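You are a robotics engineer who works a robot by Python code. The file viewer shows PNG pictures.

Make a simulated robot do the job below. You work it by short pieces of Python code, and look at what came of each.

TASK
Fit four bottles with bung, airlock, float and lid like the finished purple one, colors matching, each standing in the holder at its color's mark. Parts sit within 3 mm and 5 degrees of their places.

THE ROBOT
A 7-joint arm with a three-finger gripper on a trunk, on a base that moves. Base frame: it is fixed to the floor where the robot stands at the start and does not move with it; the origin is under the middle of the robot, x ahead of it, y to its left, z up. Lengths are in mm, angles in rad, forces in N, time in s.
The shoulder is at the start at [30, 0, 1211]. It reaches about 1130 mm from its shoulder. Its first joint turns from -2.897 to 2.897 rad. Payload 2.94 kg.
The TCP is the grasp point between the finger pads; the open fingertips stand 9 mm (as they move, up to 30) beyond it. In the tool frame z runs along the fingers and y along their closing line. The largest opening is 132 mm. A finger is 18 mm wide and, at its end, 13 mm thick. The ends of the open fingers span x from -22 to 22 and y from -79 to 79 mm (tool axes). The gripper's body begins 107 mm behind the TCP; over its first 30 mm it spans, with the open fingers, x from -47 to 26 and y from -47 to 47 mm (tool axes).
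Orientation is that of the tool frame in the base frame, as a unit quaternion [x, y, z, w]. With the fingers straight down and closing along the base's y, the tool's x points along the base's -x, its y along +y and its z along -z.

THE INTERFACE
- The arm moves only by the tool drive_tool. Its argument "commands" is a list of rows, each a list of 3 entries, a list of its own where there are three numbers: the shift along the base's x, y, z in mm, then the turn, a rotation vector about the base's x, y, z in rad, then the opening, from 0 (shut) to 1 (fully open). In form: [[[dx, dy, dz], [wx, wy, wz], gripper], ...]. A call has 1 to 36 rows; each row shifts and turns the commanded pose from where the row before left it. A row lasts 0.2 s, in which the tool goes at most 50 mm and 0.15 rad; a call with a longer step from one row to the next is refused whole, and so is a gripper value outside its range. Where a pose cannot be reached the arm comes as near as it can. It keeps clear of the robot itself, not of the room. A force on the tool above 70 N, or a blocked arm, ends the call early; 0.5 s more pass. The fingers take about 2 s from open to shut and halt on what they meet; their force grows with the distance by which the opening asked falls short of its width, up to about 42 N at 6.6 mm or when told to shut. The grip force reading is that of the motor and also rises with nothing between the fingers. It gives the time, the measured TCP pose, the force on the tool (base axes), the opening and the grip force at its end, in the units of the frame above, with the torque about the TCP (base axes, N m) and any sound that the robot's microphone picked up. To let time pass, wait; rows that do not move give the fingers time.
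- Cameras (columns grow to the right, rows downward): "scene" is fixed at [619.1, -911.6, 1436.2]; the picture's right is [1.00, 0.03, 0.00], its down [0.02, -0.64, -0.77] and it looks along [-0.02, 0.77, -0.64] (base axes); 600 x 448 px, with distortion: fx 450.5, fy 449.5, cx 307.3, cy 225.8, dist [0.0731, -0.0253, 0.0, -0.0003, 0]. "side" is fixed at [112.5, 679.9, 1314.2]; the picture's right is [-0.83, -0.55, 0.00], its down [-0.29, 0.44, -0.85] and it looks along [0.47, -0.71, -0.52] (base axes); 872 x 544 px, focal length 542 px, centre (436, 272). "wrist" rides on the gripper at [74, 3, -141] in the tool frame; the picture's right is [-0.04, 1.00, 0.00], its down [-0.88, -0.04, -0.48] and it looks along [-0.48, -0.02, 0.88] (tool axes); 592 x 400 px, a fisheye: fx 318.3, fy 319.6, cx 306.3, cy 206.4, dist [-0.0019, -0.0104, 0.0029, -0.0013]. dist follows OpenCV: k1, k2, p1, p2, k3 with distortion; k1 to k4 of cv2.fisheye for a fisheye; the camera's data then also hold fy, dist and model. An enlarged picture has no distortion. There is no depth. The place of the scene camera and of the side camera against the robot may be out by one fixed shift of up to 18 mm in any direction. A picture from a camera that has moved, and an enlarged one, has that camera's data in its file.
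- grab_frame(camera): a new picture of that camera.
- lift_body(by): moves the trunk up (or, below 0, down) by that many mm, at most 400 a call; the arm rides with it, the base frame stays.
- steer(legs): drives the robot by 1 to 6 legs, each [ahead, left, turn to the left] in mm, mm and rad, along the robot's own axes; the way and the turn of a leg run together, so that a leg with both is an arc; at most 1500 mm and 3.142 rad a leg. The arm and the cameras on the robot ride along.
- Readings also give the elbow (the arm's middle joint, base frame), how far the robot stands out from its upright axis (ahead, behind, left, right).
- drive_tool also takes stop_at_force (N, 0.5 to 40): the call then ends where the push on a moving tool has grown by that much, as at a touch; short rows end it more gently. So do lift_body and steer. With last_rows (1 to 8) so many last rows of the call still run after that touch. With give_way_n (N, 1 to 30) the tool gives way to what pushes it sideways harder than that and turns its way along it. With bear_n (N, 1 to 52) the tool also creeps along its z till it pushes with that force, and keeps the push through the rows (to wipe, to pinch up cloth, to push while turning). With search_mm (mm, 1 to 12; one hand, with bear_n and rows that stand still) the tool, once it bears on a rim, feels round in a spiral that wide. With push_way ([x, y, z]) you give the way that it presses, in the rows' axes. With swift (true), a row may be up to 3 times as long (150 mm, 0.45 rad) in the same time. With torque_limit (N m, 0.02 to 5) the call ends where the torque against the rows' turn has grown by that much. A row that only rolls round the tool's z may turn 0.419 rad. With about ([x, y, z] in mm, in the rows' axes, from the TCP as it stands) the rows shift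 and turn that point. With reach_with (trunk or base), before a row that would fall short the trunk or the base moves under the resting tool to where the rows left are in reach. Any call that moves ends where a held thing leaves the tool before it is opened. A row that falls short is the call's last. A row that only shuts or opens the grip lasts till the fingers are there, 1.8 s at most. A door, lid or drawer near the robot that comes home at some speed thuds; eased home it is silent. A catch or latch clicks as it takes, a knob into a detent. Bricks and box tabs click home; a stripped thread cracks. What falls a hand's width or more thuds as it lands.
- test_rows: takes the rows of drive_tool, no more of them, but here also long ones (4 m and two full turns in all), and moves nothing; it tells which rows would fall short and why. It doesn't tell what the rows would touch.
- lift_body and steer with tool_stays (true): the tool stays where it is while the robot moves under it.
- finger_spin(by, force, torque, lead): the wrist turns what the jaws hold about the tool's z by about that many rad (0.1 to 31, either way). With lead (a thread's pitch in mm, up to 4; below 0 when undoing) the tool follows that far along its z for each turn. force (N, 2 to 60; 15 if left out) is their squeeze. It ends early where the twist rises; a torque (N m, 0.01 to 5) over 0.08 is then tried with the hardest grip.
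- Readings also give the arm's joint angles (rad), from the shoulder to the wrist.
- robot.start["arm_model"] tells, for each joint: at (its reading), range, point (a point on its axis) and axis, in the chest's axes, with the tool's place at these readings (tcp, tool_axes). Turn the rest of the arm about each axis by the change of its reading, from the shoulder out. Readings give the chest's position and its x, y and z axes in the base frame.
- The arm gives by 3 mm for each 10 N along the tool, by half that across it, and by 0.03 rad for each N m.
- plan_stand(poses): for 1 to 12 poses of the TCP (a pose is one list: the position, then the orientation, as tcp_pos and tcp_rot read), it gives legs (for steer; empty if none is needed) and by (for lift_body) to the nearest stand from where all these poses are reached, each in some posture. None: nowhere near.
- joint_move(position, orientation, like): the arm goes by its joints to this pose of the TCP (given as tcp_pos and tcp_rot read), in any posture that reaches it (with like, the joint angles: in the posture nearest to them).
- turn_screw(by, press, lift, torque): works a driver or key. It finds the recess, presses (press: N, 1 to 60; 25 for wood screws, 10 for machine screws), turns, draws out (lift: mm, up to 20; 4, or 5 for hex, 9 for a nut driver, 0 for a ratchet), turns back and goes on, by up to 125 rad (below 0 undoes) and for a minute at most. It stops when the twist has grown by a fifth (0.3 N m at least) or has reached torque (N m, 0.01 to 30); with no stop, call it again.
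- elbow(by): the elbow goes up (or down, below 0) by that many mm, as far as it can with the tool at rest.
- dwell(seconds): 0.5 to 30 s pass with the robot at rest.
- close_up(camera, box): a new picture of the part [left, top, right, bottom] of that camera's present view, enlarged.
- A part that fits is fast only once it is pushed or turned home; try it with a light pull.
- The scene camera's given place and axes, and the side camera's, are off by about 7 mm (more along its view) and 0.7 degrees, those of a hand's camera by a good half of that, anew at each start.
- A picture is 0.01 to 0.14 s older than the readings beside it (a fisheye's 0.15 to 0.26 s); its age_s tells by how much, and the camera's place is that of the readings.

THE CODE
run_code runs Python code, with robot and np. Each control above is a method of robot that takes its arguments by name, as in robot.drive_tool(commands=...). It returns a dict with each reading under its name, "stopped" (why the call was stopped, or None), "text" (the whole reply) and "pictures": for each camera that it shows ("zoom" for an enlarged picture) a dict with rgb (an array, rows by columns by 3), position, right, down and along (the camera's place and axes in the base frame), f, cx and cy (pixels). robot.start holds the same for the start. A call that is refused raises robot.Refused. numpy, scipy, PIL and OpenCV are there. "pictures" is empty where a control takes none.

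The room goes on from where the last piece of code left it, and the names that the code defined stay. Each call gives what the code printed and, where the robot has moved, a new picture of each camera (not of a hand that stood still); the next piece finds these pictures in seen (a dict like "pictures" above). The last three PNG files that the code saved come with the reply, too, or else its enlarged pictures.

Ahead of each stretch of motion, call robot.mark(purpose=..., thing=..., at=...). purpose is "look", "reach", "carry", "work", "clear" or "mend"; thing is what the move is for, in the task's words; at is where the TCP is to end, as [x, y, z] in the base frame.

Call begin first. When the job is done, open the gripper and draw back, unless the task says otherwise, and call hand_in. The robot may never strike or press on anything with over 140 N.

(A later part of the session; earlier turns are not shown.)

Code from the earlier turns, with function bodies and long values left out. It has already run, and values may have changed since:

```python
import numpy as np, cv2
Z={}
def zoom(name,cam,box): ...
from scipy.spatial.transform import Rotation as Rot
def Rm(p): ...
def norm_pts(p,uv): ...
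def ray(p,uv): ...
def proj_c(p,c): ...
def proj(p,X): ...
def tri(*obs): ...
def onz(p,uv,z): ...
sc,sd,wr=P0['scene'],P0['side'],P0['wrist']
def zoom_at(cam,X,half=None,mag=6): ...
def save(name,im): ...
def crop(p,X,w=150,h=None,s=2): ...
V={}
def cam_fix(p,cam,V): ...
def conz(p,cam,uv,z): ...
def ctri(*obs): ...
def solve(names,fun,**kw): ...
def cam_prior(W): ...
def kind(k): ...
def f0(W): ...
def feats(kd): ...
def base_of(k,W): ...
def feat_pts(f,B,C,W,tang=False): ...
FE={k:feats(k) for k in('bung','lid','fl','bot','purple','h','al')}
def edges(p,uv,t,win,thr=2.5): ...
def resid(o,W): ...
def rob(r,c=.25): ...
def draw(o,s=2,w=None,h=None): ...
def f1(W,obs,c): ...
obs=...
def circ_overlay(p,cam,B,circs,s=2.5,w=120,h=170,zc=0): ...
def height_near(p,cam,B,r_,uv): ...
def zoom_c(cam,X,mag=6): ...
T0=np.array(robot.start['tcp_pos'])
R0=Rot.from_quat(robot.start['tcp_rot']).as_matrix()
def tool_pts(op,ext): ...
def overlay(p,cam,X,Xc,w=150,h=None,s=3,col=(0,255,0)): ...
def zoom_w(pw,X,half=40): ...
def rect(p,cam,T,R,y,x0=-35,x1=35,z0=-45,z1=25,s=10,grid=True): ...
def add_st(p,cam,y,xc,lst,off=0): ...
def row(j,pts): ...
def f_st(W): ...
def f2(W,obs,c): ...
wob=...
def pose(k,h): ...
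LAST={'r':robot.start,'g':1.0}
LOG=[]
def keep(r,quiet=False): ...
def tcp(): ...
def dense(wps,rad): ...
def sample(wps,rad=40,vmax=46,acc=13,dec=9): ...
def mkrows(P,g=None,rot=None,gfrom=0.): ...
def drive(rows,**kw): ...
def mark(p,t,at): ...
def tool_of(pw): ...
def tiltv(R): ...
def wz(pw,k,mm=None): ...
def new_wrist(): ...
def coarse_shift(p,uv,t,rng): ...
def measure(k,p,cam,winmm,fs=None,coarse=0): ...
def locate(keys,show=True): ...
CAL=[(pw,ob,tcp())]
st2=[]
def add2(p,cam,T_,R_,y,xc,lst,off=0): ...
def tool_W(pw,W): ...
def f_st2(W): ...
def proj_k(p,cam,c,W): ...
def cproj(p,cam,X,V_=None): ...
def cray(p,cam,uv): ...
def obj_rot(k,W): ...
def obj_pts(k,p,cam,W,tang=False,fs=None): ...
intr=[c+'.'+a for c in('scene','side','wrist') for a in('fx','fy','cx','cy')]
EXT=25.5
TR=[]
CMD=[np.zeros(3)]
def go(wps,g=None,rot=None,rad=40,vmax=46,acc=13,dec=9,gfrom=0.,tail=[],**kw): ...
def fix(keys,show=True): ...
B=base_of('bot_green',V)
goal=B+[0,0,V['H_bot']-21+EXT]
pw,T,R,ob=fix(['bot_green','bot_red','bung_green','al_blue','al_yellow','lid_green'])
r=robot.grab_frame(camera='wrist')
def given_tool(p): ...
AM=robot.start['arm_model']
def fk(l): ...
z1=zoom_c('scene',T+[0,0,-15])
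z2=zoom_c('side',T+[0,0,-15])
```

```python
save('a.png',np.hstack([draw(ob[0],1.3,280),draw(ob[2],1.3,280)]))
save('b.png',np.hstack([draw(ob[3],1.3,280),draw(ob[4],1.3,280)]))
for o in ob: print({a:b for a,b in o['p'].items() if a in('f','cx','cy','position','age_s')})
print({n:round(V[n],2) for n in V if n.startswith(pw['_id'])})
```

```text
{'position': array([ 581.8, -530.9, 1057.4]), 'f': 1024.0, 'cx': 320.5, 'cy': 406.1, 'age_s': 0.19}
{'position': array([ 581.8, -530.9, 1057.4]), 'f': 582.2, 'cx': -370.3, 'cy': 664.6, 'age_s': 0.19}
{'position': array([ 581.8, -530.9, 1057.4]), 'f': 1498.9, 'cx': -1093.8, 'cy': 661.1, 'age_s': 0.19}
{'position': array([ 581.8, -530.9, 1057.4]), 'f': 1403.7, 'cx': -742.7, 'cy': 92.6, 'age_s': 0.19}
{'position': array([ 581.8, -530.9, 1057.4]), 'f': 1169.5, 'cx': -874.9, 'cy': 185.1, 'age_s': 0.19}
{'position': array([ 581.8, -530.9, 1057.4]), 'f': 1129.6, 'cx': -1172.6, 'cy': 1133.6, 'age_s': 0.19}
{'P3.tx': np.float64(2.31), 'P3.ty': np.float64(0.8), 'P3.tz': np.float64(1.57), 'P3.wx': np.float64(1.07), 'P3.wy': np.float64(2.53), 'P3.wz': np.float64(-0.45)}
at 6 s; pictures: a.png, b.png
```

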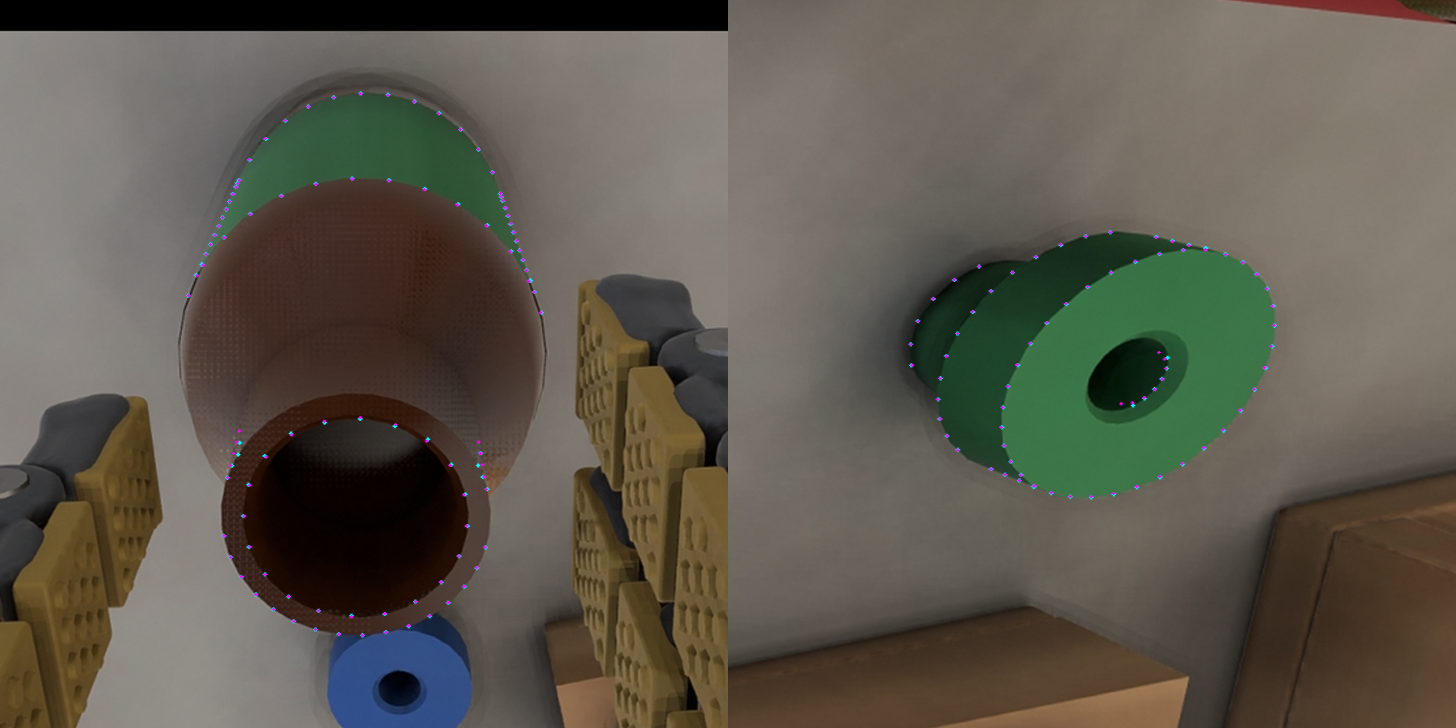

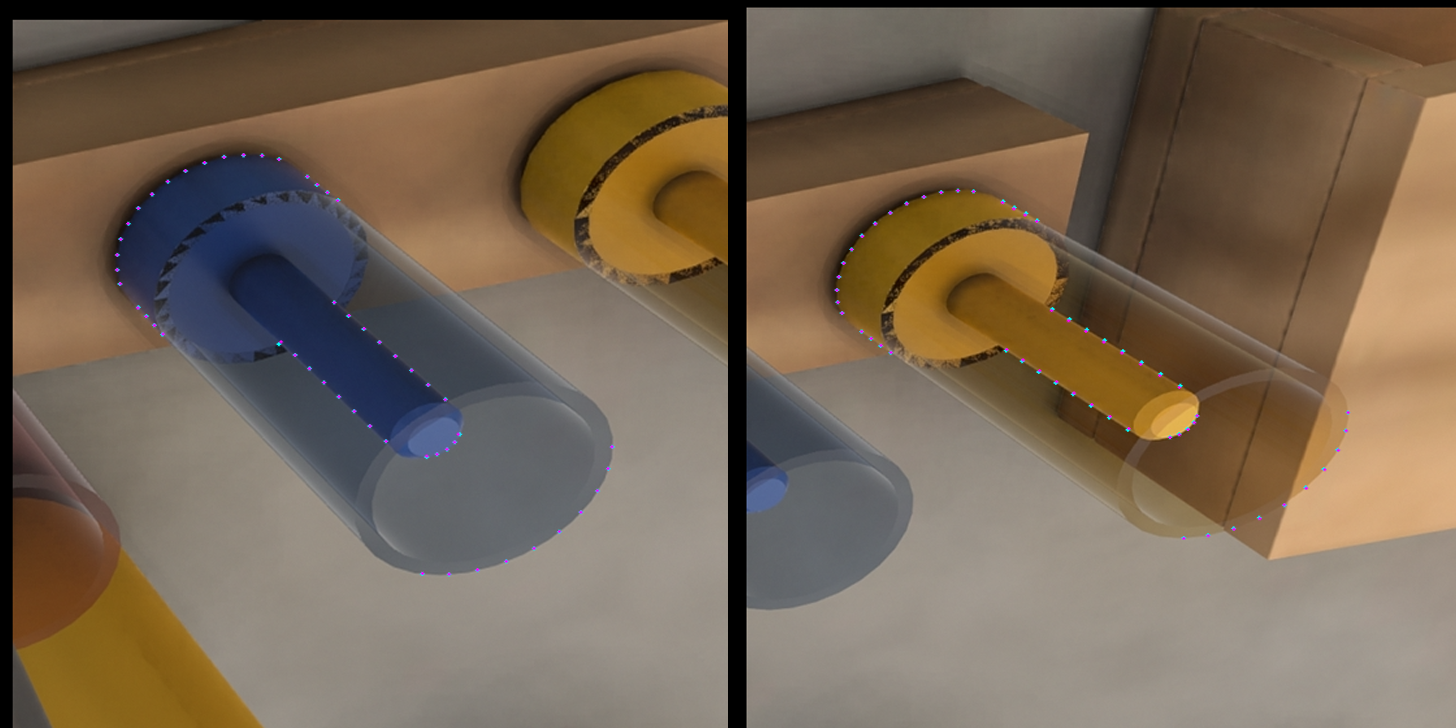

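```python
keep(robot.dwell(seconds=0.5))
LAST['T']=goal.copy()
pw,T,R,ob=fix(['bot_green','bot_red','bung_green','al_blue','al_yellow'])
print(given_tool(pw))
z1=zoom_c('scene',T+[0,0,-15]); z2=zoom_c('side',T+[0,0,-15])
save('a.png',np.hstack([rect(z1,'scene',T,R,28.9,z0=-10,z1=40,x0=-30,x1=30,s=8),rect(z2,'side',T,R,-28.9,z0=-10,z1=40,x0=-30,x1=30,s=8)]))
```

```text
t 6.6 tcp [655.7, -534.4, 916.8] [0.002, 1.0, 0.0, 0.0] F [-0.6, 0.1, -0.6] M [0.01, -0.01, -0.02] op 56.1 gf 0.1 stopped None [('mean force', [-0.24, -0.62, -0.01])]
hand [ 657.1 -534.9  915. ] tilt [0.6 2.1 0.1] | reading [ 655.7 -534.4  916.8] [2.9 3.1 1.4] | true-read [1.42, -0.46, -1.81] sd [0.05, 0.06, 0.05, 0.18, 0.21, 0.11] [('bot_green', 97, 0.06), ('bot_red', 63, 0.05), ('bung_green', 70, 0.08), ('al_blue', 53, 0.05), ('al_yellow', 52, 0.2)]
   true - expected [-1.52, 0.65, 0.54]
(array([ 654.4, -535.1,  915.3]), array([2.9, 3.1, 1.4]))
at 7 s; pictures: scene, wrist, side, w.png, a.png
```

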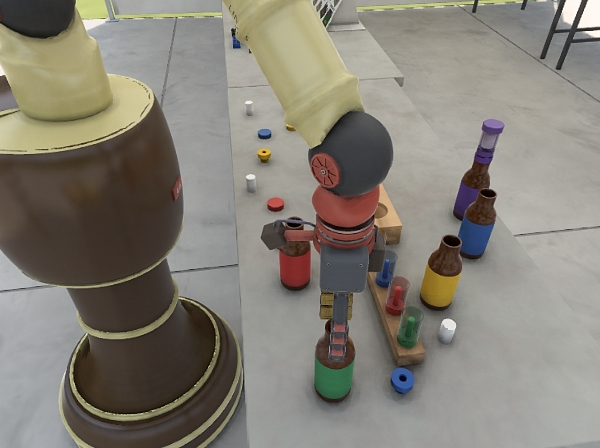

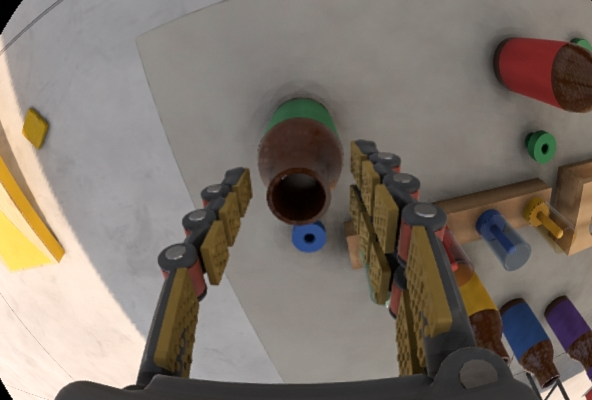

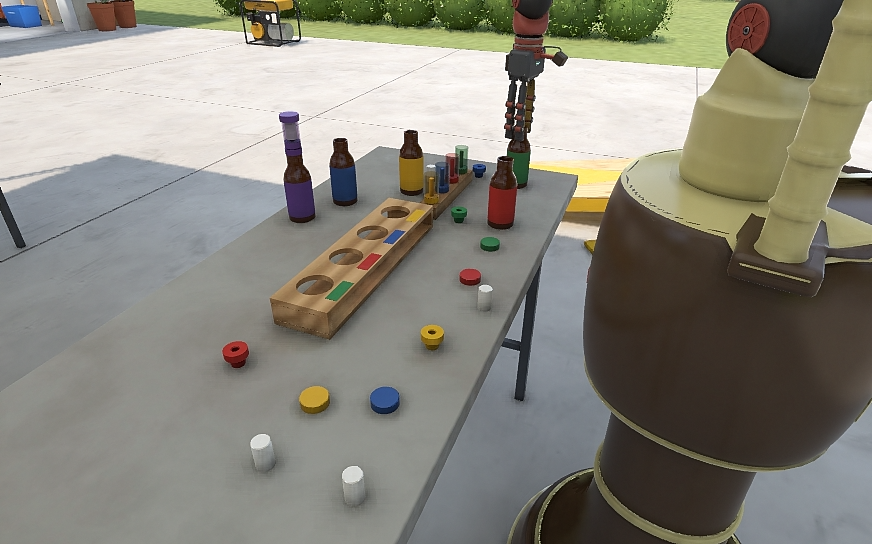

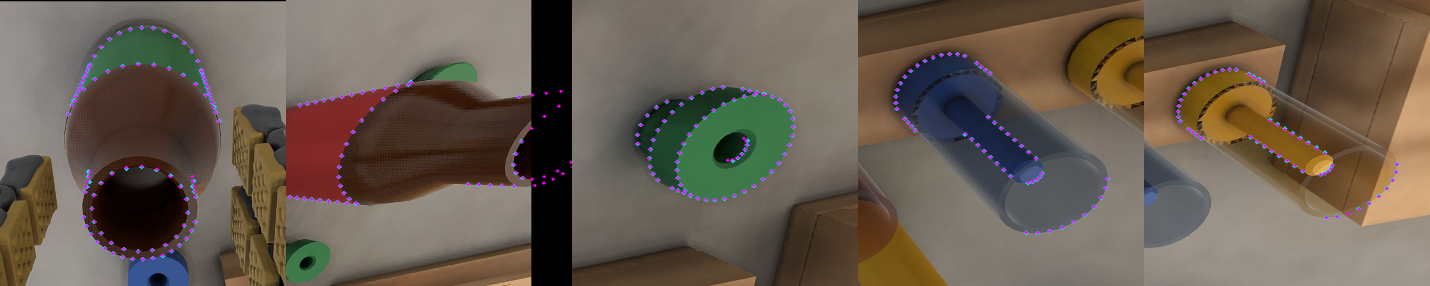

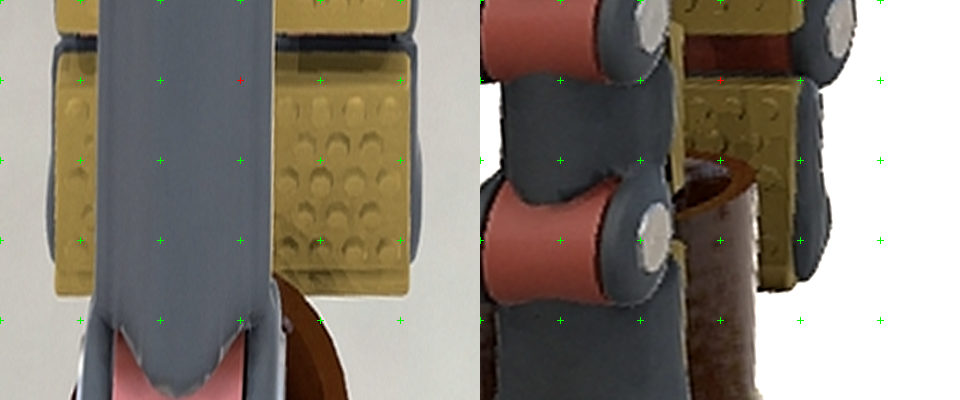

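```python
ob2=CAL[0][1]
st2w=[s for s in st2 if s[1]=='wrist']
for s_ in st2w: s_[0]['_id']=pw['_id']; s_[0].update({k:pw[k] for k in('position','right','down','along')}); s_[0].pop('_R',None)
st2=list(st2w)
add2(z1,'scene',T,R,28.9,1,row(1,[(302,148),(337,148),(371,148)])+row(2,[(286,182),(320,182),(354,182),(388,182)])+row(4,[(286,251),(320,251),(354,251),(388,251)]))
add2(z2,'side',T,R,-28.9,0,[(-.5,0,702,112),(.5,0,736,111),(1.5,0,770,111),(1.5,2,770,180),(1.5,4,770,248)],480)
for n in intr: V[n]=0.
names=[n for n in V if n!='T_al' and not n.startswith(('tool0','P1.','P3.')) and n not in intr]
for it in range(2):
    r,S=solve(names,lambda W:np.r_[np.concatenate([rob(resid(b,W),.25)*.7 for b in wob+ob+ob2]),f2(W,obs,.25),f_st2(W)],max_nfev=8)
print(r.cost,{n:round(float(V[n]),2) for n in names if '.' not in n})
print({n:(round(float(V[n]),1),round(float(S[n]),1)) for n in names if n.split('.')[0] in('scene','side','wrist','shift')})
print(np.round(f_st(V)*.25,1)); print(np.round(f_st2(V)*.25,1))
for o in wob+ob+ob2:
    e=resid(o,V); print(o['k'],len(e),round(float(np.median(abs(e))),2),end='; ')
c0,Rc0=cam_fix(wr,'wrist',V); HE_R=Rc0@R0; HE_t=R0.T@(c0-T0)
T,R=tool_of(pw); print(HE_t,T,tiltv(R),T-tcp(),base_of('bot_green',V))
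```

```text
335.8008306250577 {'zt': 758.91, 'H_bot': 151.14, 'H_bung': 28.16, 'H_lid': 13.1, 'H_fl': 40.23, 'H_h': 52.25, 'H_al': 96.74, 'H_purple': 233.84, 'R_bung': 17.51, 'T_bung': 12.01, 'Rch': 3.86, 'Rplug': 10.2, 'R_lid': 19.75, 'R_fl': 11.58, 'R_bot': 29.41, 'Zl0': 15.09, 'Zl1': 94.75, 'R_neck': 16.46, 'R_mouth': 13.72, 'R_h': 30.54, 'R_al': 16.71, 'Z_al': 32.01, 'R_pipe': 4.82, 'Z_pipe': 86.72, 'px': 4.25, 'pz': 4.19, 'hh': 66.61, 'tilt': 4.74, 'xc': 13.11, 'ext0': 5.11, 'hh2': 29.17, 'ext2': 26.34, 'tilt2': 2.63}
{'scene.wx': (12.1, 0.1), 'scene.wy': (-0.6, 0.5), 'scene.wz': (7.5, 0.4), 'scene.tx': (1.9, 2.9), 'scene.ty': (1.3, 3.3), 'scene.tz': (-1.4, 5.2), 'side.wx': (1.4, 0.1), 'side.wy': (-7.3, 0.5), 'side.wz': (5.1, 0.3), 'side.tx': (0.8, 2.9), 'side.ty': (1.8, 3.3), 'side.tz': (2.7, 5.4), 'wrist.wx': (-7.1, 0.2), 'wrist.wy': (-4.1, 0.4), 'wrist.wz': (0.9, 0.6), 'wrist.tx': (1.8, 0.1), 'wrist.ty': (0.5, 1.2), 'wrist.tz': (1.9, 2.2), 'shift.x': (6.1, 3.0), 'shift.y': (-6.7, 3.6), 'shift.z': (-14.2, 3.7)}
[-0.  -0.   0.  -0.  -0.  -0.   0.  -0.   0.1  0.   0.   0.   0.1  0.  -0.   0.   0.1  0.   0.1  0.   0.1  0.  -0.   0.  -0.1 -0.  -0.1 -0.  -0.2 -0.  -0.2
 -0.  -0.1  0.  -0.  -0.  -0.1 -0.  -0.2 -0.   0.   0.  -0.   0.  -0.1  0.  -0.2  0.   0.   0.1  0.   0.1  0.   0.2 -0.   0.2 -0.   0.2 -0.   0.1  0.   0.
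  0.  -0.   0.  -0.   0.   0.1  0.   0.   0.1 -0.1 -0.1  0.  -0.1  0.  -0.1 -0.1 -0.1 -0.1 -0.1 -0.1 -0.1 -0.1 -0.1 -0.1 -0.   0.   0.   0.1  0.   0.  -0.1
  0.3 -0.   0.2  0.   0.1 -0.   0.1  0.   0.1  0.1  0.  -0.1  0.  -0.   0. ]
[ 0.  -0.1  0.  -0.2  0.  -0.1  0.  -0.5  0.  -0.4  0.  -0.3  0.   0.5  0.   0.5  0.   0.8  0.   0.2  0.   0.3  0.   0.3 -0.2 -0.1 -0.1 -0.1 -0.1 -0.1 -0.1
 -0.  -0.1 -0.  -0.1 -0.  -0.1 -0.  -0.1  0.  -0.1  0.  -0.1  0.  -0.1  0.  -0.1  0.  -0.1  0.2 -0.1  0.2 -0.2 -0.  -0.3 -0.1]
bot_red 97 0.08; bot_green 97 0.04; lid_green 46 0.08; bung_yellow 71 0.08; h_yellow 40 0.03; al_green 53 0.13; al_red 53 0.1; al_blue 53 0.09; bung_red 69 0.07; bot_green 97 0.07; bot_red 63 0.06; bung_green 70 0.07; al_blue 53 0.07; al_yellow 52 0.13; bot_green 97 0.06; bung_blue 69 0.05; bot_red 98 0.12; bung_green 69 0.05; al_blue 53 0.08; al_yellow 50 0.16; [  71.8    6.4 -140.6] [ 657.2 -534.5  914.5] [1.1 2.1 0.3] [ 1.5 -0.1 -2.3] [ 658.  -535.   758.9]
at 7 s; pictures: none, as the robot has not moved
```

```python
EXT=26.3
LAST['T']=T.copy()
Z3=[0.,0.,0.]
def still(g,n=1): return [[Z3,Z3,float(g)] for i in range(n)]
def grip(width,d=Z3,extra=0):
    g=max(0,width)/132
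    rows=([[[float(x) for x in d],Z3,g]] if np.any(d) else [])+still(g,1+extra)
    r=drive(rows); LAST['T']=LAST['T']+d; CMD[0]=CMD[0]+d; return r
B=base_of('bot_green',V); d=np.r_[(B-T)[:2],0]
mark('reach','green bottle',T+d)
r=grip(24,d,2)
```

```text
t 8.6 tcp [655.5, -534.9, 917.3] [0.002, 1.0, 0.002, 0.001] F [0.7, -0.1, -0.2] M [-0.01, 0.0, 0.0] op 31.8 gf 40.6 stopped None [('mean force', [0.1, -0.37, -0.19]), ("joints allow a turn about the tool's z of", [3.665, -2.269])]
at 9 s; pictures: scene, wrist, side
```

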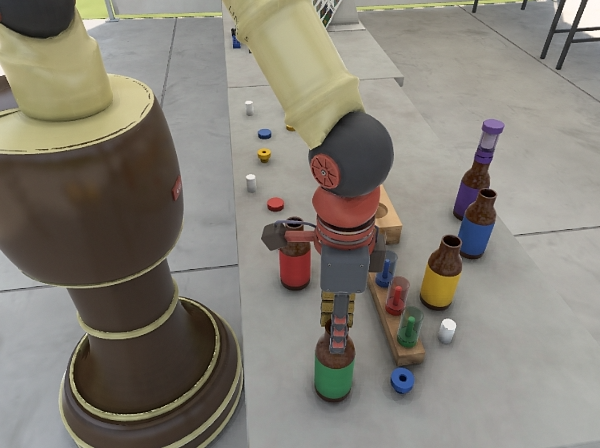

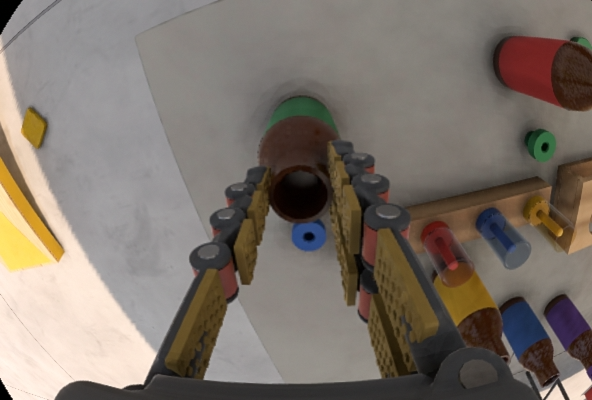

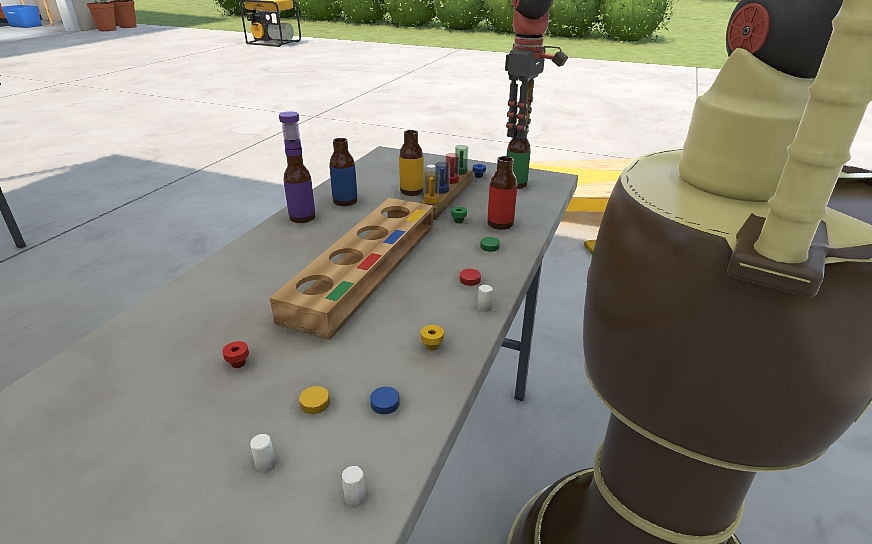

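```python
ZT=V['zt']
HOLD={'dz':LAST['T'][2]-ZT}   # TCP height over the held thing's base
Hh=base_of('h_green',V); goal=Hh+[0,0,V['H_h']+12+HOLD['dz']]
a=LAST['T']+[0,0,115]; b=goal+[0,0,45]
mark('carry','green bottle',goal)
r=go([a,b,goal],rad=[(85,120),(120,42)],tail=still(LAST['g'],2))
def fit_obj(name,B0,views,tilt=True,fs=None,coarse=8,free='xyz',show='h.png',tp=40,w=170,h=None,s=1.3):
    V[name+'.x'],V[name+'.y'],V[name+'.z']=B0
    if tilt: V[name+'.ax']=V[name+'.ay']=0.
    nm=[name+'.'+a for a in free]+([name+'.ax',name+'.ay'] if tilt else [])
    pri=lambda W:[(W[name+'.'+a]-B0['xyz'.index(a)])/8 for a in free]+([W[name+'.ax']/tp,W[name+'.ay']/tp] if tilt else [])
    for win,c,co in((1.5,1.5,coarse),(1.3,.5,0),(1.,.3,0),(.7,.15,0)):
        ob=[measure(name,p,cam,win,fs=(fs.get(cam) if isinstance(fs,dict) else fs),coarse=co) for p,cam in views]
        r,S=solve(nm,lambda W:np.r_[np.concatenate([rob(resid(b,W),c) for b in ob]),pri(W)],max_nfev=25)
    B=base_of(name,V)
    print(name,np.round(B,2).tolist(),'tilt mrad',[round(V.get(name+'.a'+a,0),1) for a in 'xy'],'sd',[round(float(S[n]),2) for n in nm],[(o['cam'],int(o['ok'].sum()),len(o['ok']),round(float(np.median(abs(resid(o,V)))),2)) for o in ob])
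    if show: save(show,np.hstack([draw(o,s*(.6 if o['cam']=='wrist' else 1),w/(.6 if o['cam']=='wrist' else 1),(h or w)/(.6 if o['cam']=='wrist' else 1))[:int(2*(h or w)*s)-1] for o in ob]))
    return B,ob
B0=LAST['T']-[0,0,HOLD['dz']]
vs=[(zoom_c(c,B0+[0,0,65],4.5),c) for c in('scene','side')]
FB=FE['bot'][:3]+[FE['bot'][5]]
Bh,ob=fit_obj('bot_held',B0,vs,fs=FE['bot'][:3],w=150,h=230)
print('hole',Hh,'offset',Bh-Hh)
pw,T,R,ob=fix(['bung_red','h_red','h_blue','bung_yellow','lid_yellow'])
```

```text
t 14.1 tcp [689.5, 152.7, 982.1] [0.002, 1.0, 0.001, 0.001] F [-0.6, 0.6, -2.7] M [0.02, -0.01, 0.01] op 31.8 gf 40.4 stopped None [('mean force', [-0.01, -0.23, -2.85]), ("joints allow a turn about the tool's z of", [2.443, -3.316])]
bot_held [689.69, 157.54, 824.36] tilt mrad [np.float64(-5.0), np.float64(-1.0)] sd [0.06, 0.08, 0.03, 0.88, 0.85] [('scene', 51, 52, 0.06), ('side', 52, 52, 0.03)]
hole [691.  152.6 758.9] offset [-1.3  5.  65.5]
hand [687.8 163.1 979.8] tilt [-28.7 -10.7   5.7] | reading [689.5 152.7 982.1] [ 2.7 -0.4  1.6] | true-read [-1.72, 10.42, -2.31] sd [0.46, 0.43, 0.12, 1.35, 1.04, 0.37] [('bung_red', 30, 0.53), ('h_red', 13, 0.34), ('h_blue', 21, 0.17), ('lid_yellow', 11, 0.16)]
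   true - expected [-3.23, 10.54, 1.02]
at 14 s; pictures: scene, wrist, side, h.png, w.png
```

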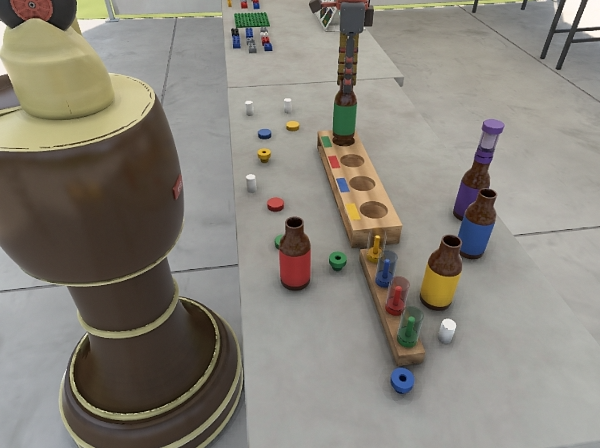

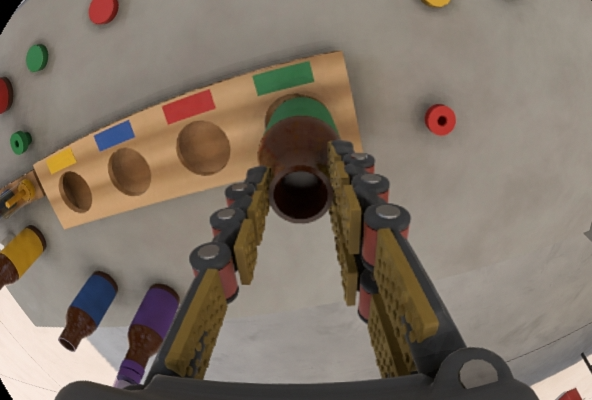

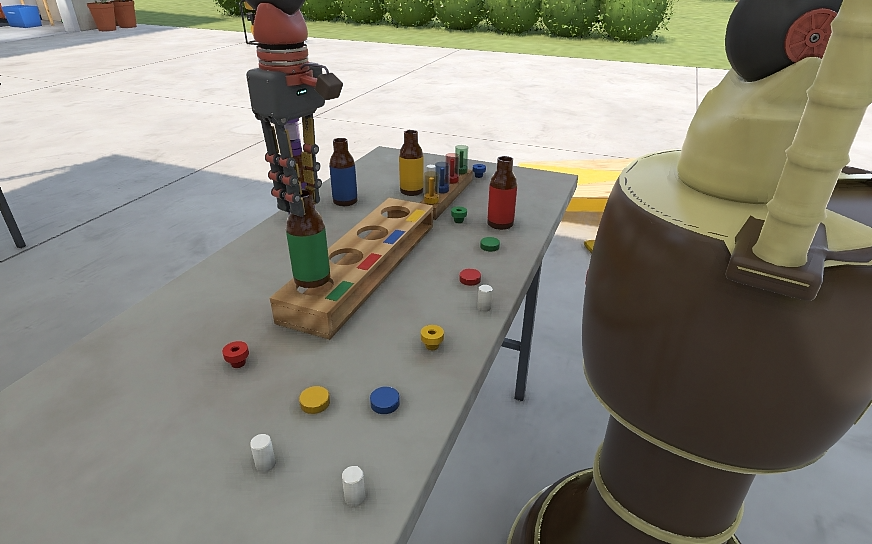

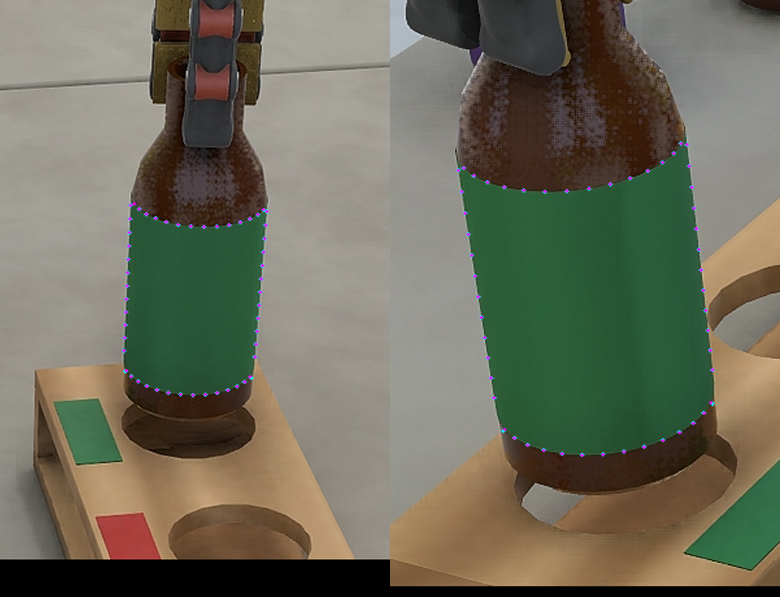

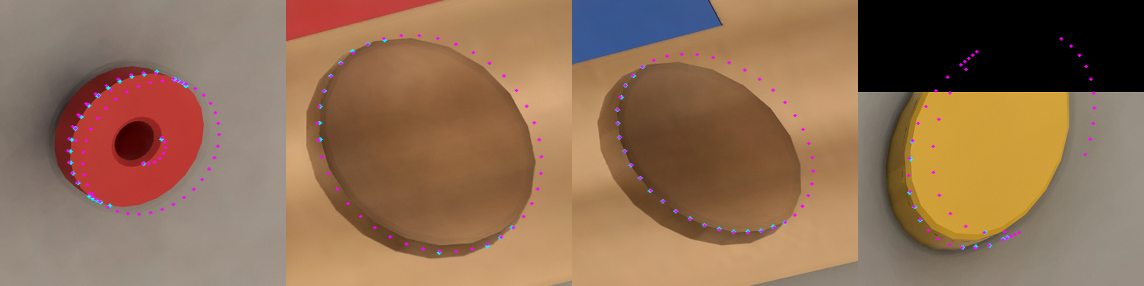

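```python
TR.pop(); TR.clear()
TR.append((np.array([658.,-535.,914.5]),np.array([655.5,-534.9,917.3]),CMD[0]-(goal-np.array([658.,-535.,914.5]))))
LAST['T']=Bh+[0,.8,HOLD['dz']]
def locate(keys,show=True,co0=8):
    pw=new_wrist(); i=pw['_id']; Tr,Rr=tool_of(pw)
    for a,v in zip('xyz',Rm(pw)@(LAST['T']-Tr)*0+(LAST['T']-Tr)): V[i+'.t'+a]=v
    zs={k:wz(pw,k) for k in keys}; zs={k:z for k,z in zs.items() if z is not None}
    nm=[i+'.'+a for a in('tx','ty','tz','wx','wy','wz')]; v0={n:V[n] for n in nm}
    for win,c,co in((1.5,1.5,co0),(1.2,.5,3),(1.2,.3,0),(.8,.15,0)):
        ob=[measure(k,z,'wrist',win,coarse=co) for k,z in zs.items()]
        r,S=solve(nm,lambda W:np.r_[np.concatenate([rob(resid(b,W),c) for b in ob]),[(W[n]-v0[n])/4 for n in nm]],max_nfev=25)
    T,R=tool_of(pw)
    print('hand',np.round(T,2).tolist(),'tilt',tiltv(R),'| true-read',np.round(T-tcp(),2).tolist(),'sd',[round(float(S[n]),2) for n in nm[:3]],[(o['k'],int(o['ok'].sum()),round(float(np.median(abs(resid(o,V)))),2)) for o in ob if o['ok'].any()])
    if show: save('w.png',np.hstack([draw(o,.55,260) for o in ob[:5]]))
    return pw,T,R,ob
def fix(keys,show=True,rec=True):
    pw,T,R,ob=locate(keys,show)
    print('   true - expected',np.round(T-LAST['T'],2).tolist())
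    if rec: TR.append((T.copy(),tcp(),CMD[0].copy()))
    LAST['T']=T.copy(); LAST['R']=R.copy(); LAST['pw']=pw
    return pw,T,R,ob
pw,T,R,ob=fix(['bung_red','h_red','h_blue','h_yellow','lid_red','lid_green','bot_blue'])
zw=wz(pw,'bot_held')
Bh,ob=fit_obj('bot_held',Bh,vs+[(zw,'wrist')],fs={'scene':FE['bot'][:3],'side':FE['bot'][:3],'wrist':FE['bot'][:5]},w=150,h=230,coarse=2)
print(Bh-Hh,[ (a-TR[0][0],b-TR[0][1],c-TR[0][2]) for a,b,c in TR])
```

```text
hand [689.81, 159.41, 979.43] tilt [ 1.9 -1.4  0.7] | true-read [0.31, 6.71, -2.67] sd [0.04, 0.05, 0.04] [('bung_red', 67, 0.06), ('h_red', 40, 0.12), ('h_blue', 40, 0.16), ('h_yellow', 40, 0.09), ('lid_red', 44, 0.15), ('lid_green', 44, 0.13), ('bot_blue', 98, 0.15)]
   true - expected [0.12, 1.07, -0.54]
bot_held [689.6, 159.07, 823.53] tilt mrad [np.float64(-5.9), np.float64(1.1)] sd [0.04, 0.05, 0.04, 0.49, 0.47] [('scene', 51, 52, 0.05), ('side', 14, 52, 0.31), ('wrist', 87, 88, 0.05)]
[-1.4  6.5 64.6] [(array([0., 0., 0.]), array([0., 0., 0.]), array([0., 0., 0.])), (array([ 31.8, 694.4,  64.9]), array([ 34. , 687.6,  64.8]), array([ 33. , 687.6,  64.3]))]
at 14 s; pictures: w.png, h.png
```

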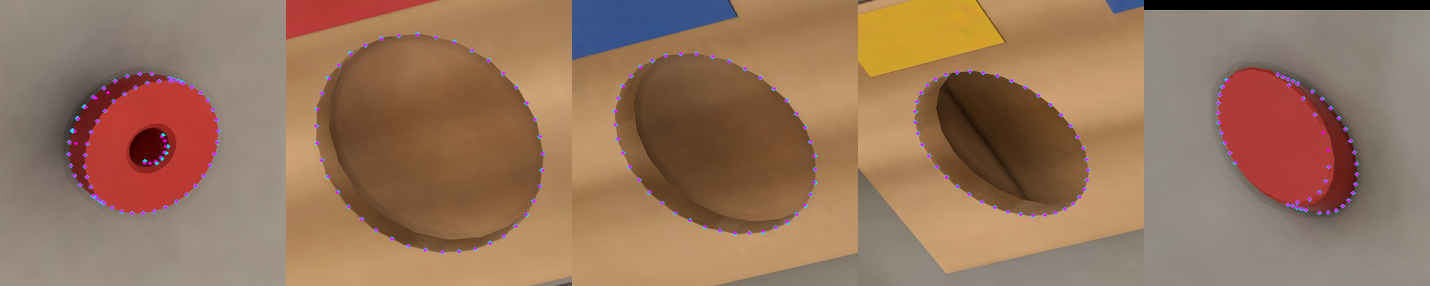

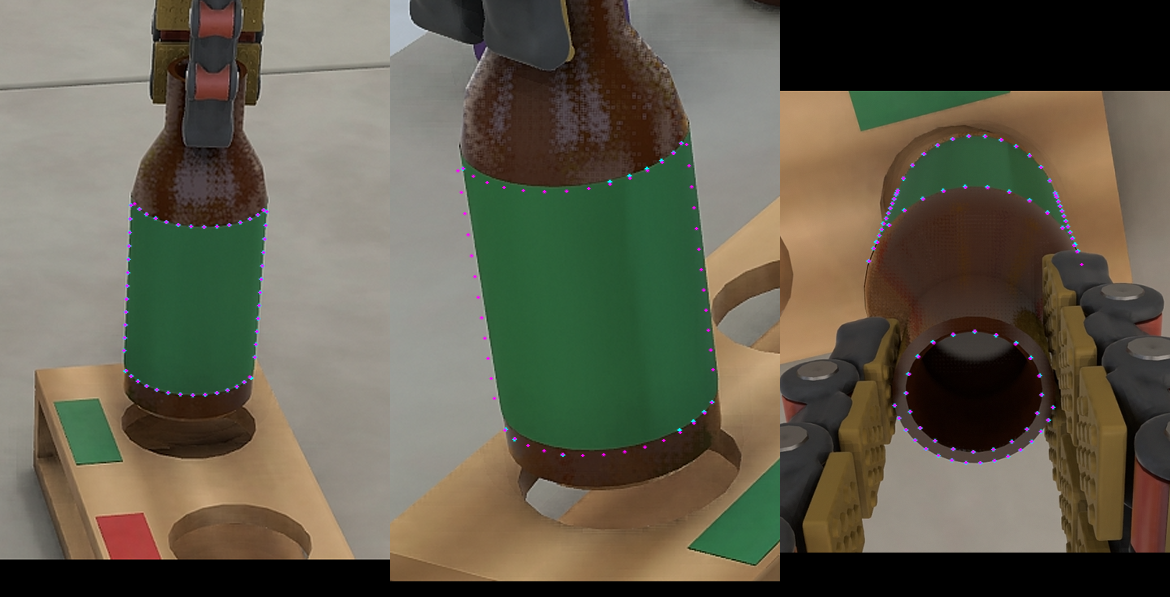

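```python
keep(robot.dwell(seconds=0.5))
vs=[(zoom_c(c,B0+[0,0,65],4.5),c) for c in('scene','side')]
Bh,ob=fit_obj('bot_held',Bh,vs,fs=FE['bot'][:3],w=150,h=230,coarse=3,show=None)
TR.pop()
pw,T,R,ob=fix(['bung_red','h_red','h_blue','h_yellow','lid_red','lid_green','bot_blue'],show=False)
zw=wz(pw,'bot_held')
Bw,ob=fit_obj('bot_heldw',Bh,[(zw,'wrist')],fs=FE['bot'][:5],w=150,h=230,coarse=3,show=None)
print(Bh-Hh,Bw-Hh)
```

```text
t 14.6 tcp [689.5, 152.8, 981.9] [0.002, 1.0, 0.001, 0.001] F [-0.8, -0.7, -2.7] M [-0.01, -0.02, 0.01] op 31.8 gf 40.4 stopped None [('mean force', [0.13, 0.0, -2.82])]
bot_held [689.73, 157.27, 824.19] tilt mrad [np.float64(-5.0), np.float64(-1.0)] sd [0.06, 0.07, 0.03, 0.87, 0.81] [('scene', 51, 52, 0.05), ('side', 52, 52, 0.04)]
hand [689.94, 157.4, 979.72] tilt [ 1.9 -1.5  0.6] | true-read [0.44, 4.6, -2.18] sd [0.04, 0.05, 0.04] [('bung_red', 68, 0.06), ('h_red', 39, 0.1), ('h_blue', 40, 0.18), ('h_yellow', 40, 0.09), ('lid_red', 44, 0.13), ('lid_green', 45, 0.11), ('bot_blue', 98, 0.14)]
   true - expected [0.13, -2.01, 0.29]
bot_heldw [689.7, 157.03, 824.58] tilt mrad [np.float64(-6.3), np.float64(-2.4)] sd [0.06, 0.05, 0.16, 0.46, 0.87] [('wrist', 87, 88, 0.03)]
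[-1.3  4.7 65.3] [-1.3  4.4 65.7]
at 15 s; pictures: scene, wrist, side, 172_zoom.png, 173_zoom.png, 174_zoom.png
```

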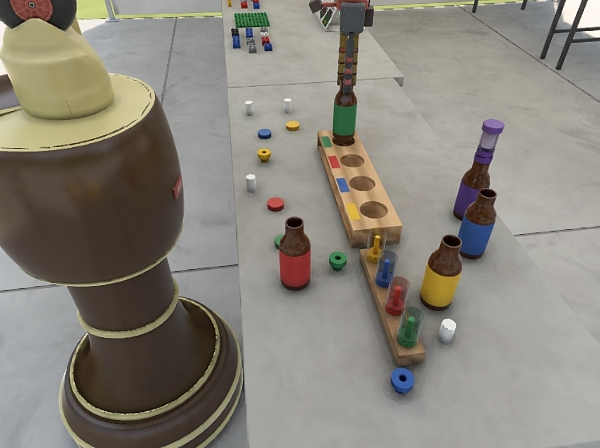

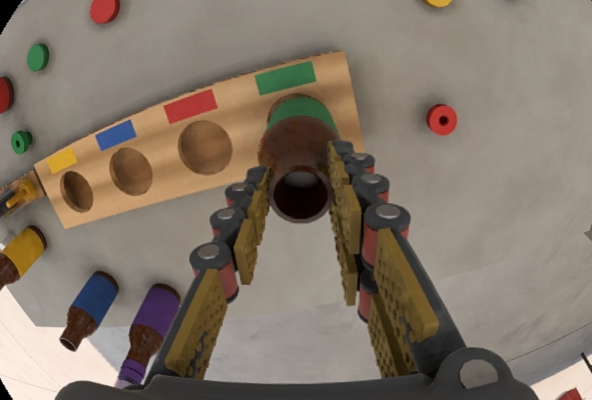

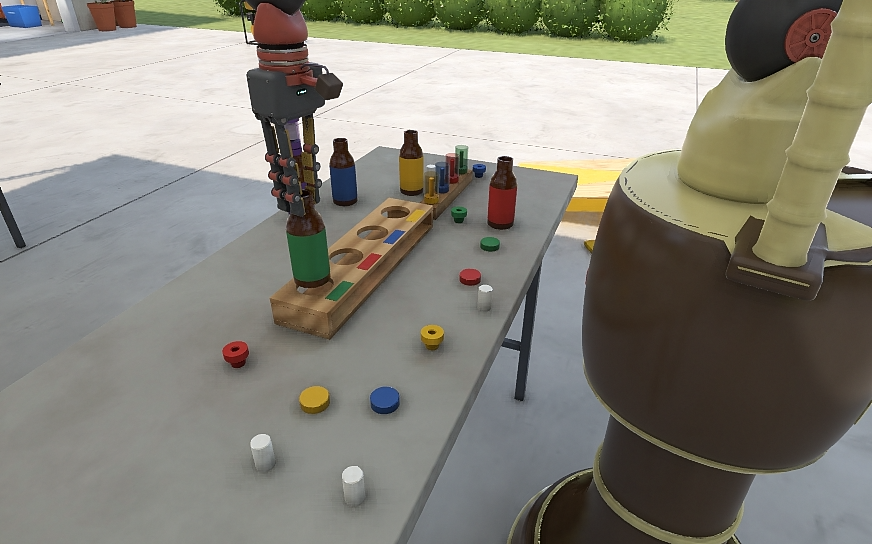

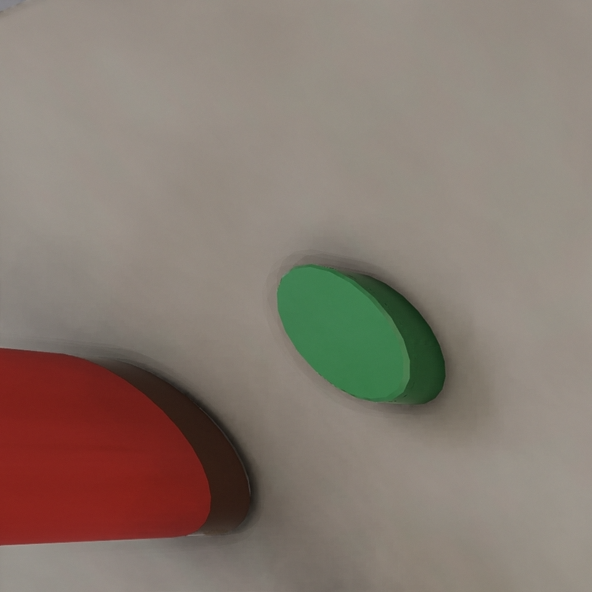

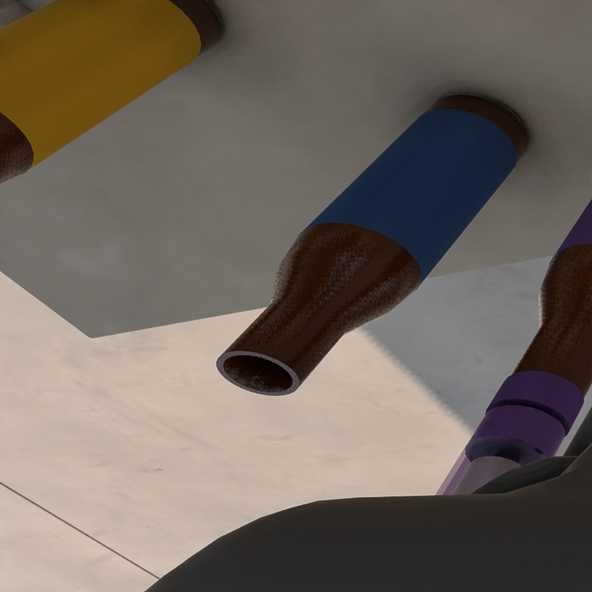

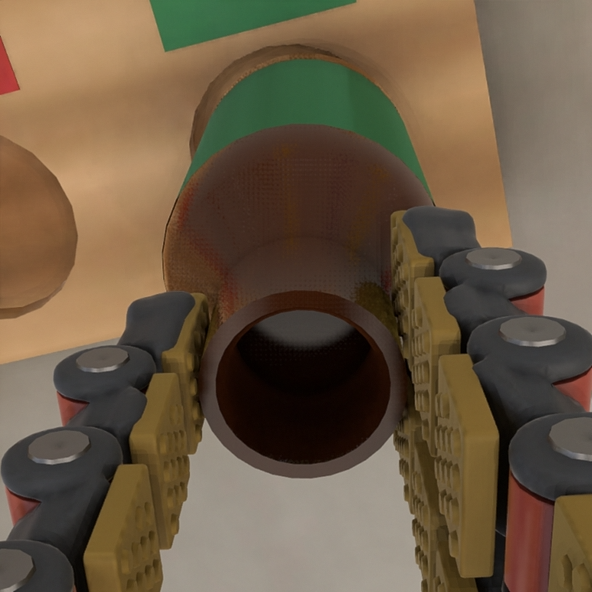

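```python
MAP={'A':Rot.from_rotvec([0,0,-0.0019]).as_matrix()/1.007}
def go(wps,g=None,rot=None,rad=40,vmax=46,acc=13,dec=9,gfrom=0.,tail=[],**kw):
    P=sample([LAST['T']]+list(wps),rad,vmax,acc,dec)
    Pc=(P-P[0])@MAP['A'].T
    r0=tcp(); r=drive(mkrows(Pc,g,rot,gfrom)+tail,**kw)
    d=Pc[-1]+sum((np.array(t[0]) for t in tail),np.zeros(3))
    if r['stopped']: d=tcp()-r0
    LAST['T']=LAST['T']+np.linalg.solve(MAP['A'],d); CMD[0]=CMD[0]+d
    return r
def rel(rows,**kw):
    r0=tcp(); r=drive(rows,**kw); d=sum((np.array(t[0]) for t in rows),np.zeros(3))
    if r['stopped'] or 'bear_n' in kw: d=tcp()-r0
    LAST['T']=LAST['T']+np.linalg.solve(MAP['A'],d); CMD[0]=CMD[0]+d
    return r
def steps(ds,g=None): return [[[float(x) for x in d],Z3,LAST['g'] if g is None else g] for d in ds]
# floor of the holder, from the near corner in the side view
p=Z['sd_hold']; top=conz(p,'side',(339,432),ZT+V['H_h']); print(top,[round(height_near(p,'side',np.r_[top[:2],ZT],.01,u),1) for u in((341,449),(347,508),(349,524))])
e=Hh-Bh; T=LAST['T']
mark('carry','green bottle',T+[e[0],e[1],-57])
r=rel(steps([[e[0]*.5,e[1]*.5,-2],[e[0]*.5,e[1]*.5,-4]]+[[0,0,-5]]*10+[[0,0,-2]]*4),stop_at_force=4)
print(r['text'])
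vs=[(zoom_c(c,Hh+[0,0,85],4.5),c) for c in('scene','side')]
FBH=[('side',lambda W:W['R_bot'],(lambda W:55,lambda W:W['Zl1']-4),0,0,12),FE['bot'][2]]
Bh,ob=fit_obj('bot_held',Hh+[0,0,8],vs,fs=FBH,w=150,h=200,coarse=4)
print(Bh-Hh)
```

```text
[619.5 200.1 811.2] [np.float64(43.1), np.float64(10.8), np.float64(1.7)]
t 17.9 tcp [691.7, 148.7, 927.4] [0.002, 1.0, 0.001, 0.001] F [-0.5, -0.1, -3.1] M [-0.02, -0.03, 0.06] op 31.8 gf 41.0 stopped stopped in row 14: the force on the tool changed by as much as was asked; the commanded pose now lies on the row's line, as far along as the tool got [("joints allow a turn about the tool's z of", [2.443, -3.316]), ('stopped in row 14', "the force on the tool changed by as much as was asked; the commanded pose now lies on the row's line, as far along as the tool got")]
t: 17.9
tcp_pos: [691.7, 148.7, 927.4]
tcp_rot: [0.002, 1.0, 0.001, 0.001]
ft_force: [-0.5, -0.1, -3.1]
wrist_torque: [-0.02, -0.03, 0.06]
opening: 31.8
gripper_force: 41.0
joint angles: [-0.45, 0.468, 0.524, 1.484, 0.002, 0.66, 0.452]
elbow: [427.6, 21.3, 1497.4]
joints allow a turn about the tool's z of: [2.443, -3.316]
trunk travel left (down, up): [-275.0, 265.0]
robot x, y, heading: [117.8, -117.3, -0.007]
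stands out: [641.0, 270.0, 325.0, 270.0]
chest position: [122.2, -112.0, 1210.1]
chest axes: [[1.0, -0.0014, -0.0053], [0.0014, 1.0, -0.0032], [0.0053, 0.0032, 1.0]]
stopped in row 14: the force on the tool changed by as much as was asked; the commanded pose now lies on the row's line, as far along as the tool got
bot_held [692.1, 153.99, 769.09] tilt mrad [np.float64(-5.2), np.float64(0.5)] sd [0.11, 0.12, 0.04, 1.23, 1.27] [('scene', 38, 38, 0.05), ('side', 38, 38, 0.02)]
[ 1.1  1.4 10.2]
at 18 s; pictures: scene, wrist, side, h.png
```

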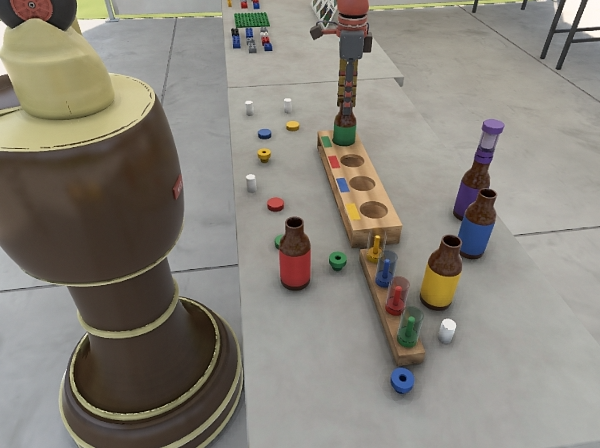

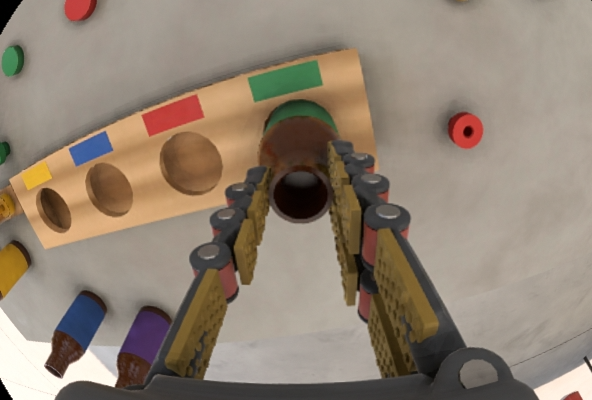

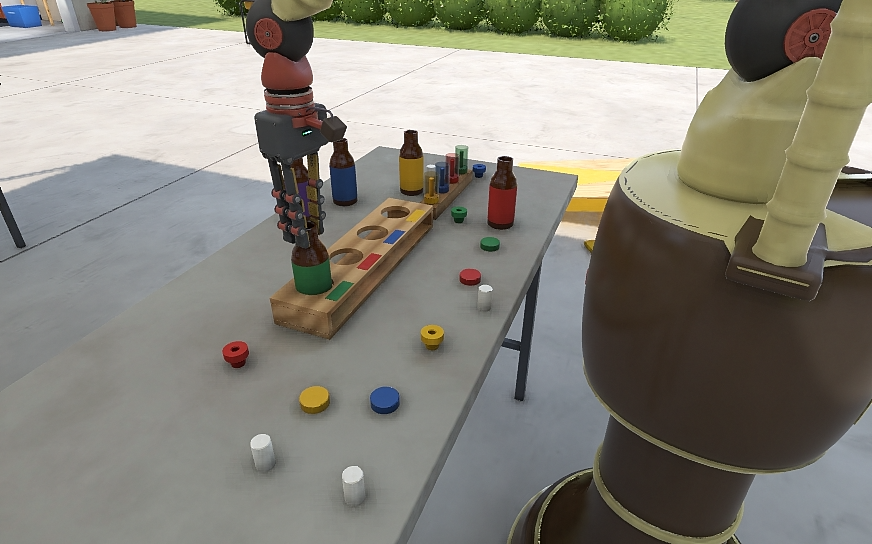

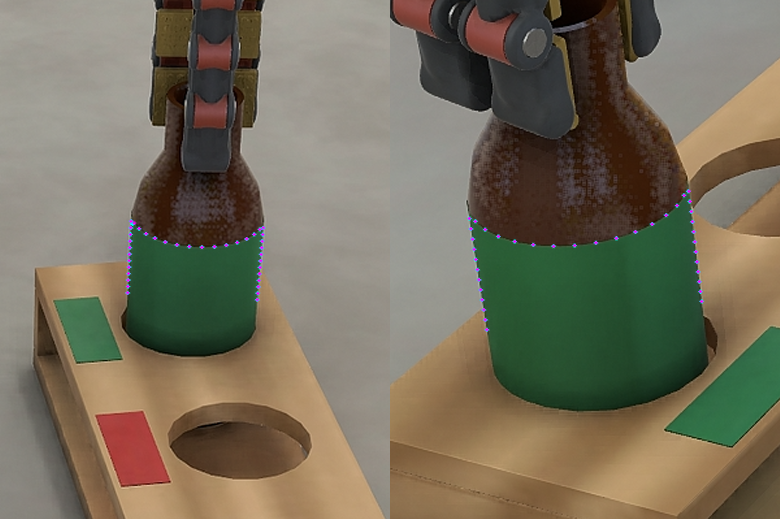

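```python
LAST['T']=Bh+[0,.6,155.5]
def release(op,d=None):
    g=op/132
    return rel((steps([d]) if d is not None else [])+still(g,1))
def settle(): return keep(robot.dwell(seconds=0.5),True)
mark('clear','green bottle',LAST['T']+[0,0,45])
release(56,[-.7,-.9,-.6])
B=base_of('bot_red',V); goal=B+[0,0,V['H_bot']-21+EXT]
mark('reach','red bottle',goal)
r=go([LAST['T']+[0,0,62],goal+[0,0,66],goal],rad=[(32,90),(90,36)],dec=7)
settle()
pw,T,R,ob=fix(['bot_red','bung_green','lid_green','al_blue','al_yellow','al_red','bung_blue','h_yellow'])
print(goal-T)
SEAT={}
def fit_seated(c,z=10):
    Hh=base_of('h_'+c,V); vs=[(zoom_c(cm,Hh+[0,0,105],4.8),cm) for cm in('scene','side')]
    B,ob=fit_obj('bot_s'+c,Hh+[0,0,z],vs,fs=FBH+FE['bot'][3:],w=130,h=200,coarse=4); print('from hole',B-Hh); return B
fit_seated('green');
```

```text
t 18.9 tcp [691.2, 148.3, 925.9] [0.002, 1.0, 0.0, 0.001] F [0.5, 0.0, -0.4] M [0.01, -0.05, 0.0] op 56.3 gf 0.1 stopped None [("joints allow a turn about the tool's z of", [2.443, -3.316])]
t 23.6 tcp [585.8, -313.4, 917.2] [0.002, 1.0, 0.001, 0.001] F [-0.1, 0.3, 0.0] M [-0.01, 0.0, 0.01] op 56.3 gf 0.0 stopped None [("joints allow a turn about the tool's z of", [3.316, -2.443])]
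hand [586.37, -312.39, 914.89] tilt [ 2.7 -0.7  0.6] | true-read [0.67, 1.01, -2.41] sd [0.05, 0.04, 0.05] [('bot_red', 96, 0.06), ('bung_green', 56, 0.1), ('lid_green', 46, 0.14), ('al_blue', 53, 0.12), ('al_yellow', 53, 0.11), ('al_red', 53, 0.11), ('bung_blue', 71, 0.07), ('h_yellow', 22, 0.05)]
   true - expected [-0.05, -0.58, -0.47]
[0.  0.6 0.5]
bot_sgreen [691.82, 153.51, 769.02] tilt mrad [np.float64(0.0), np.float64(0.1)] sd [0.07, 0.1, 0.02, 0.79, 0.58] [('scene', 81, 84, 0.06), ('side', 84, 84, 0.02)]
from hole [ 0.8  0.9 10.1]
at 24 s; pictures: scene, wrist, side, w.png, h.png
```

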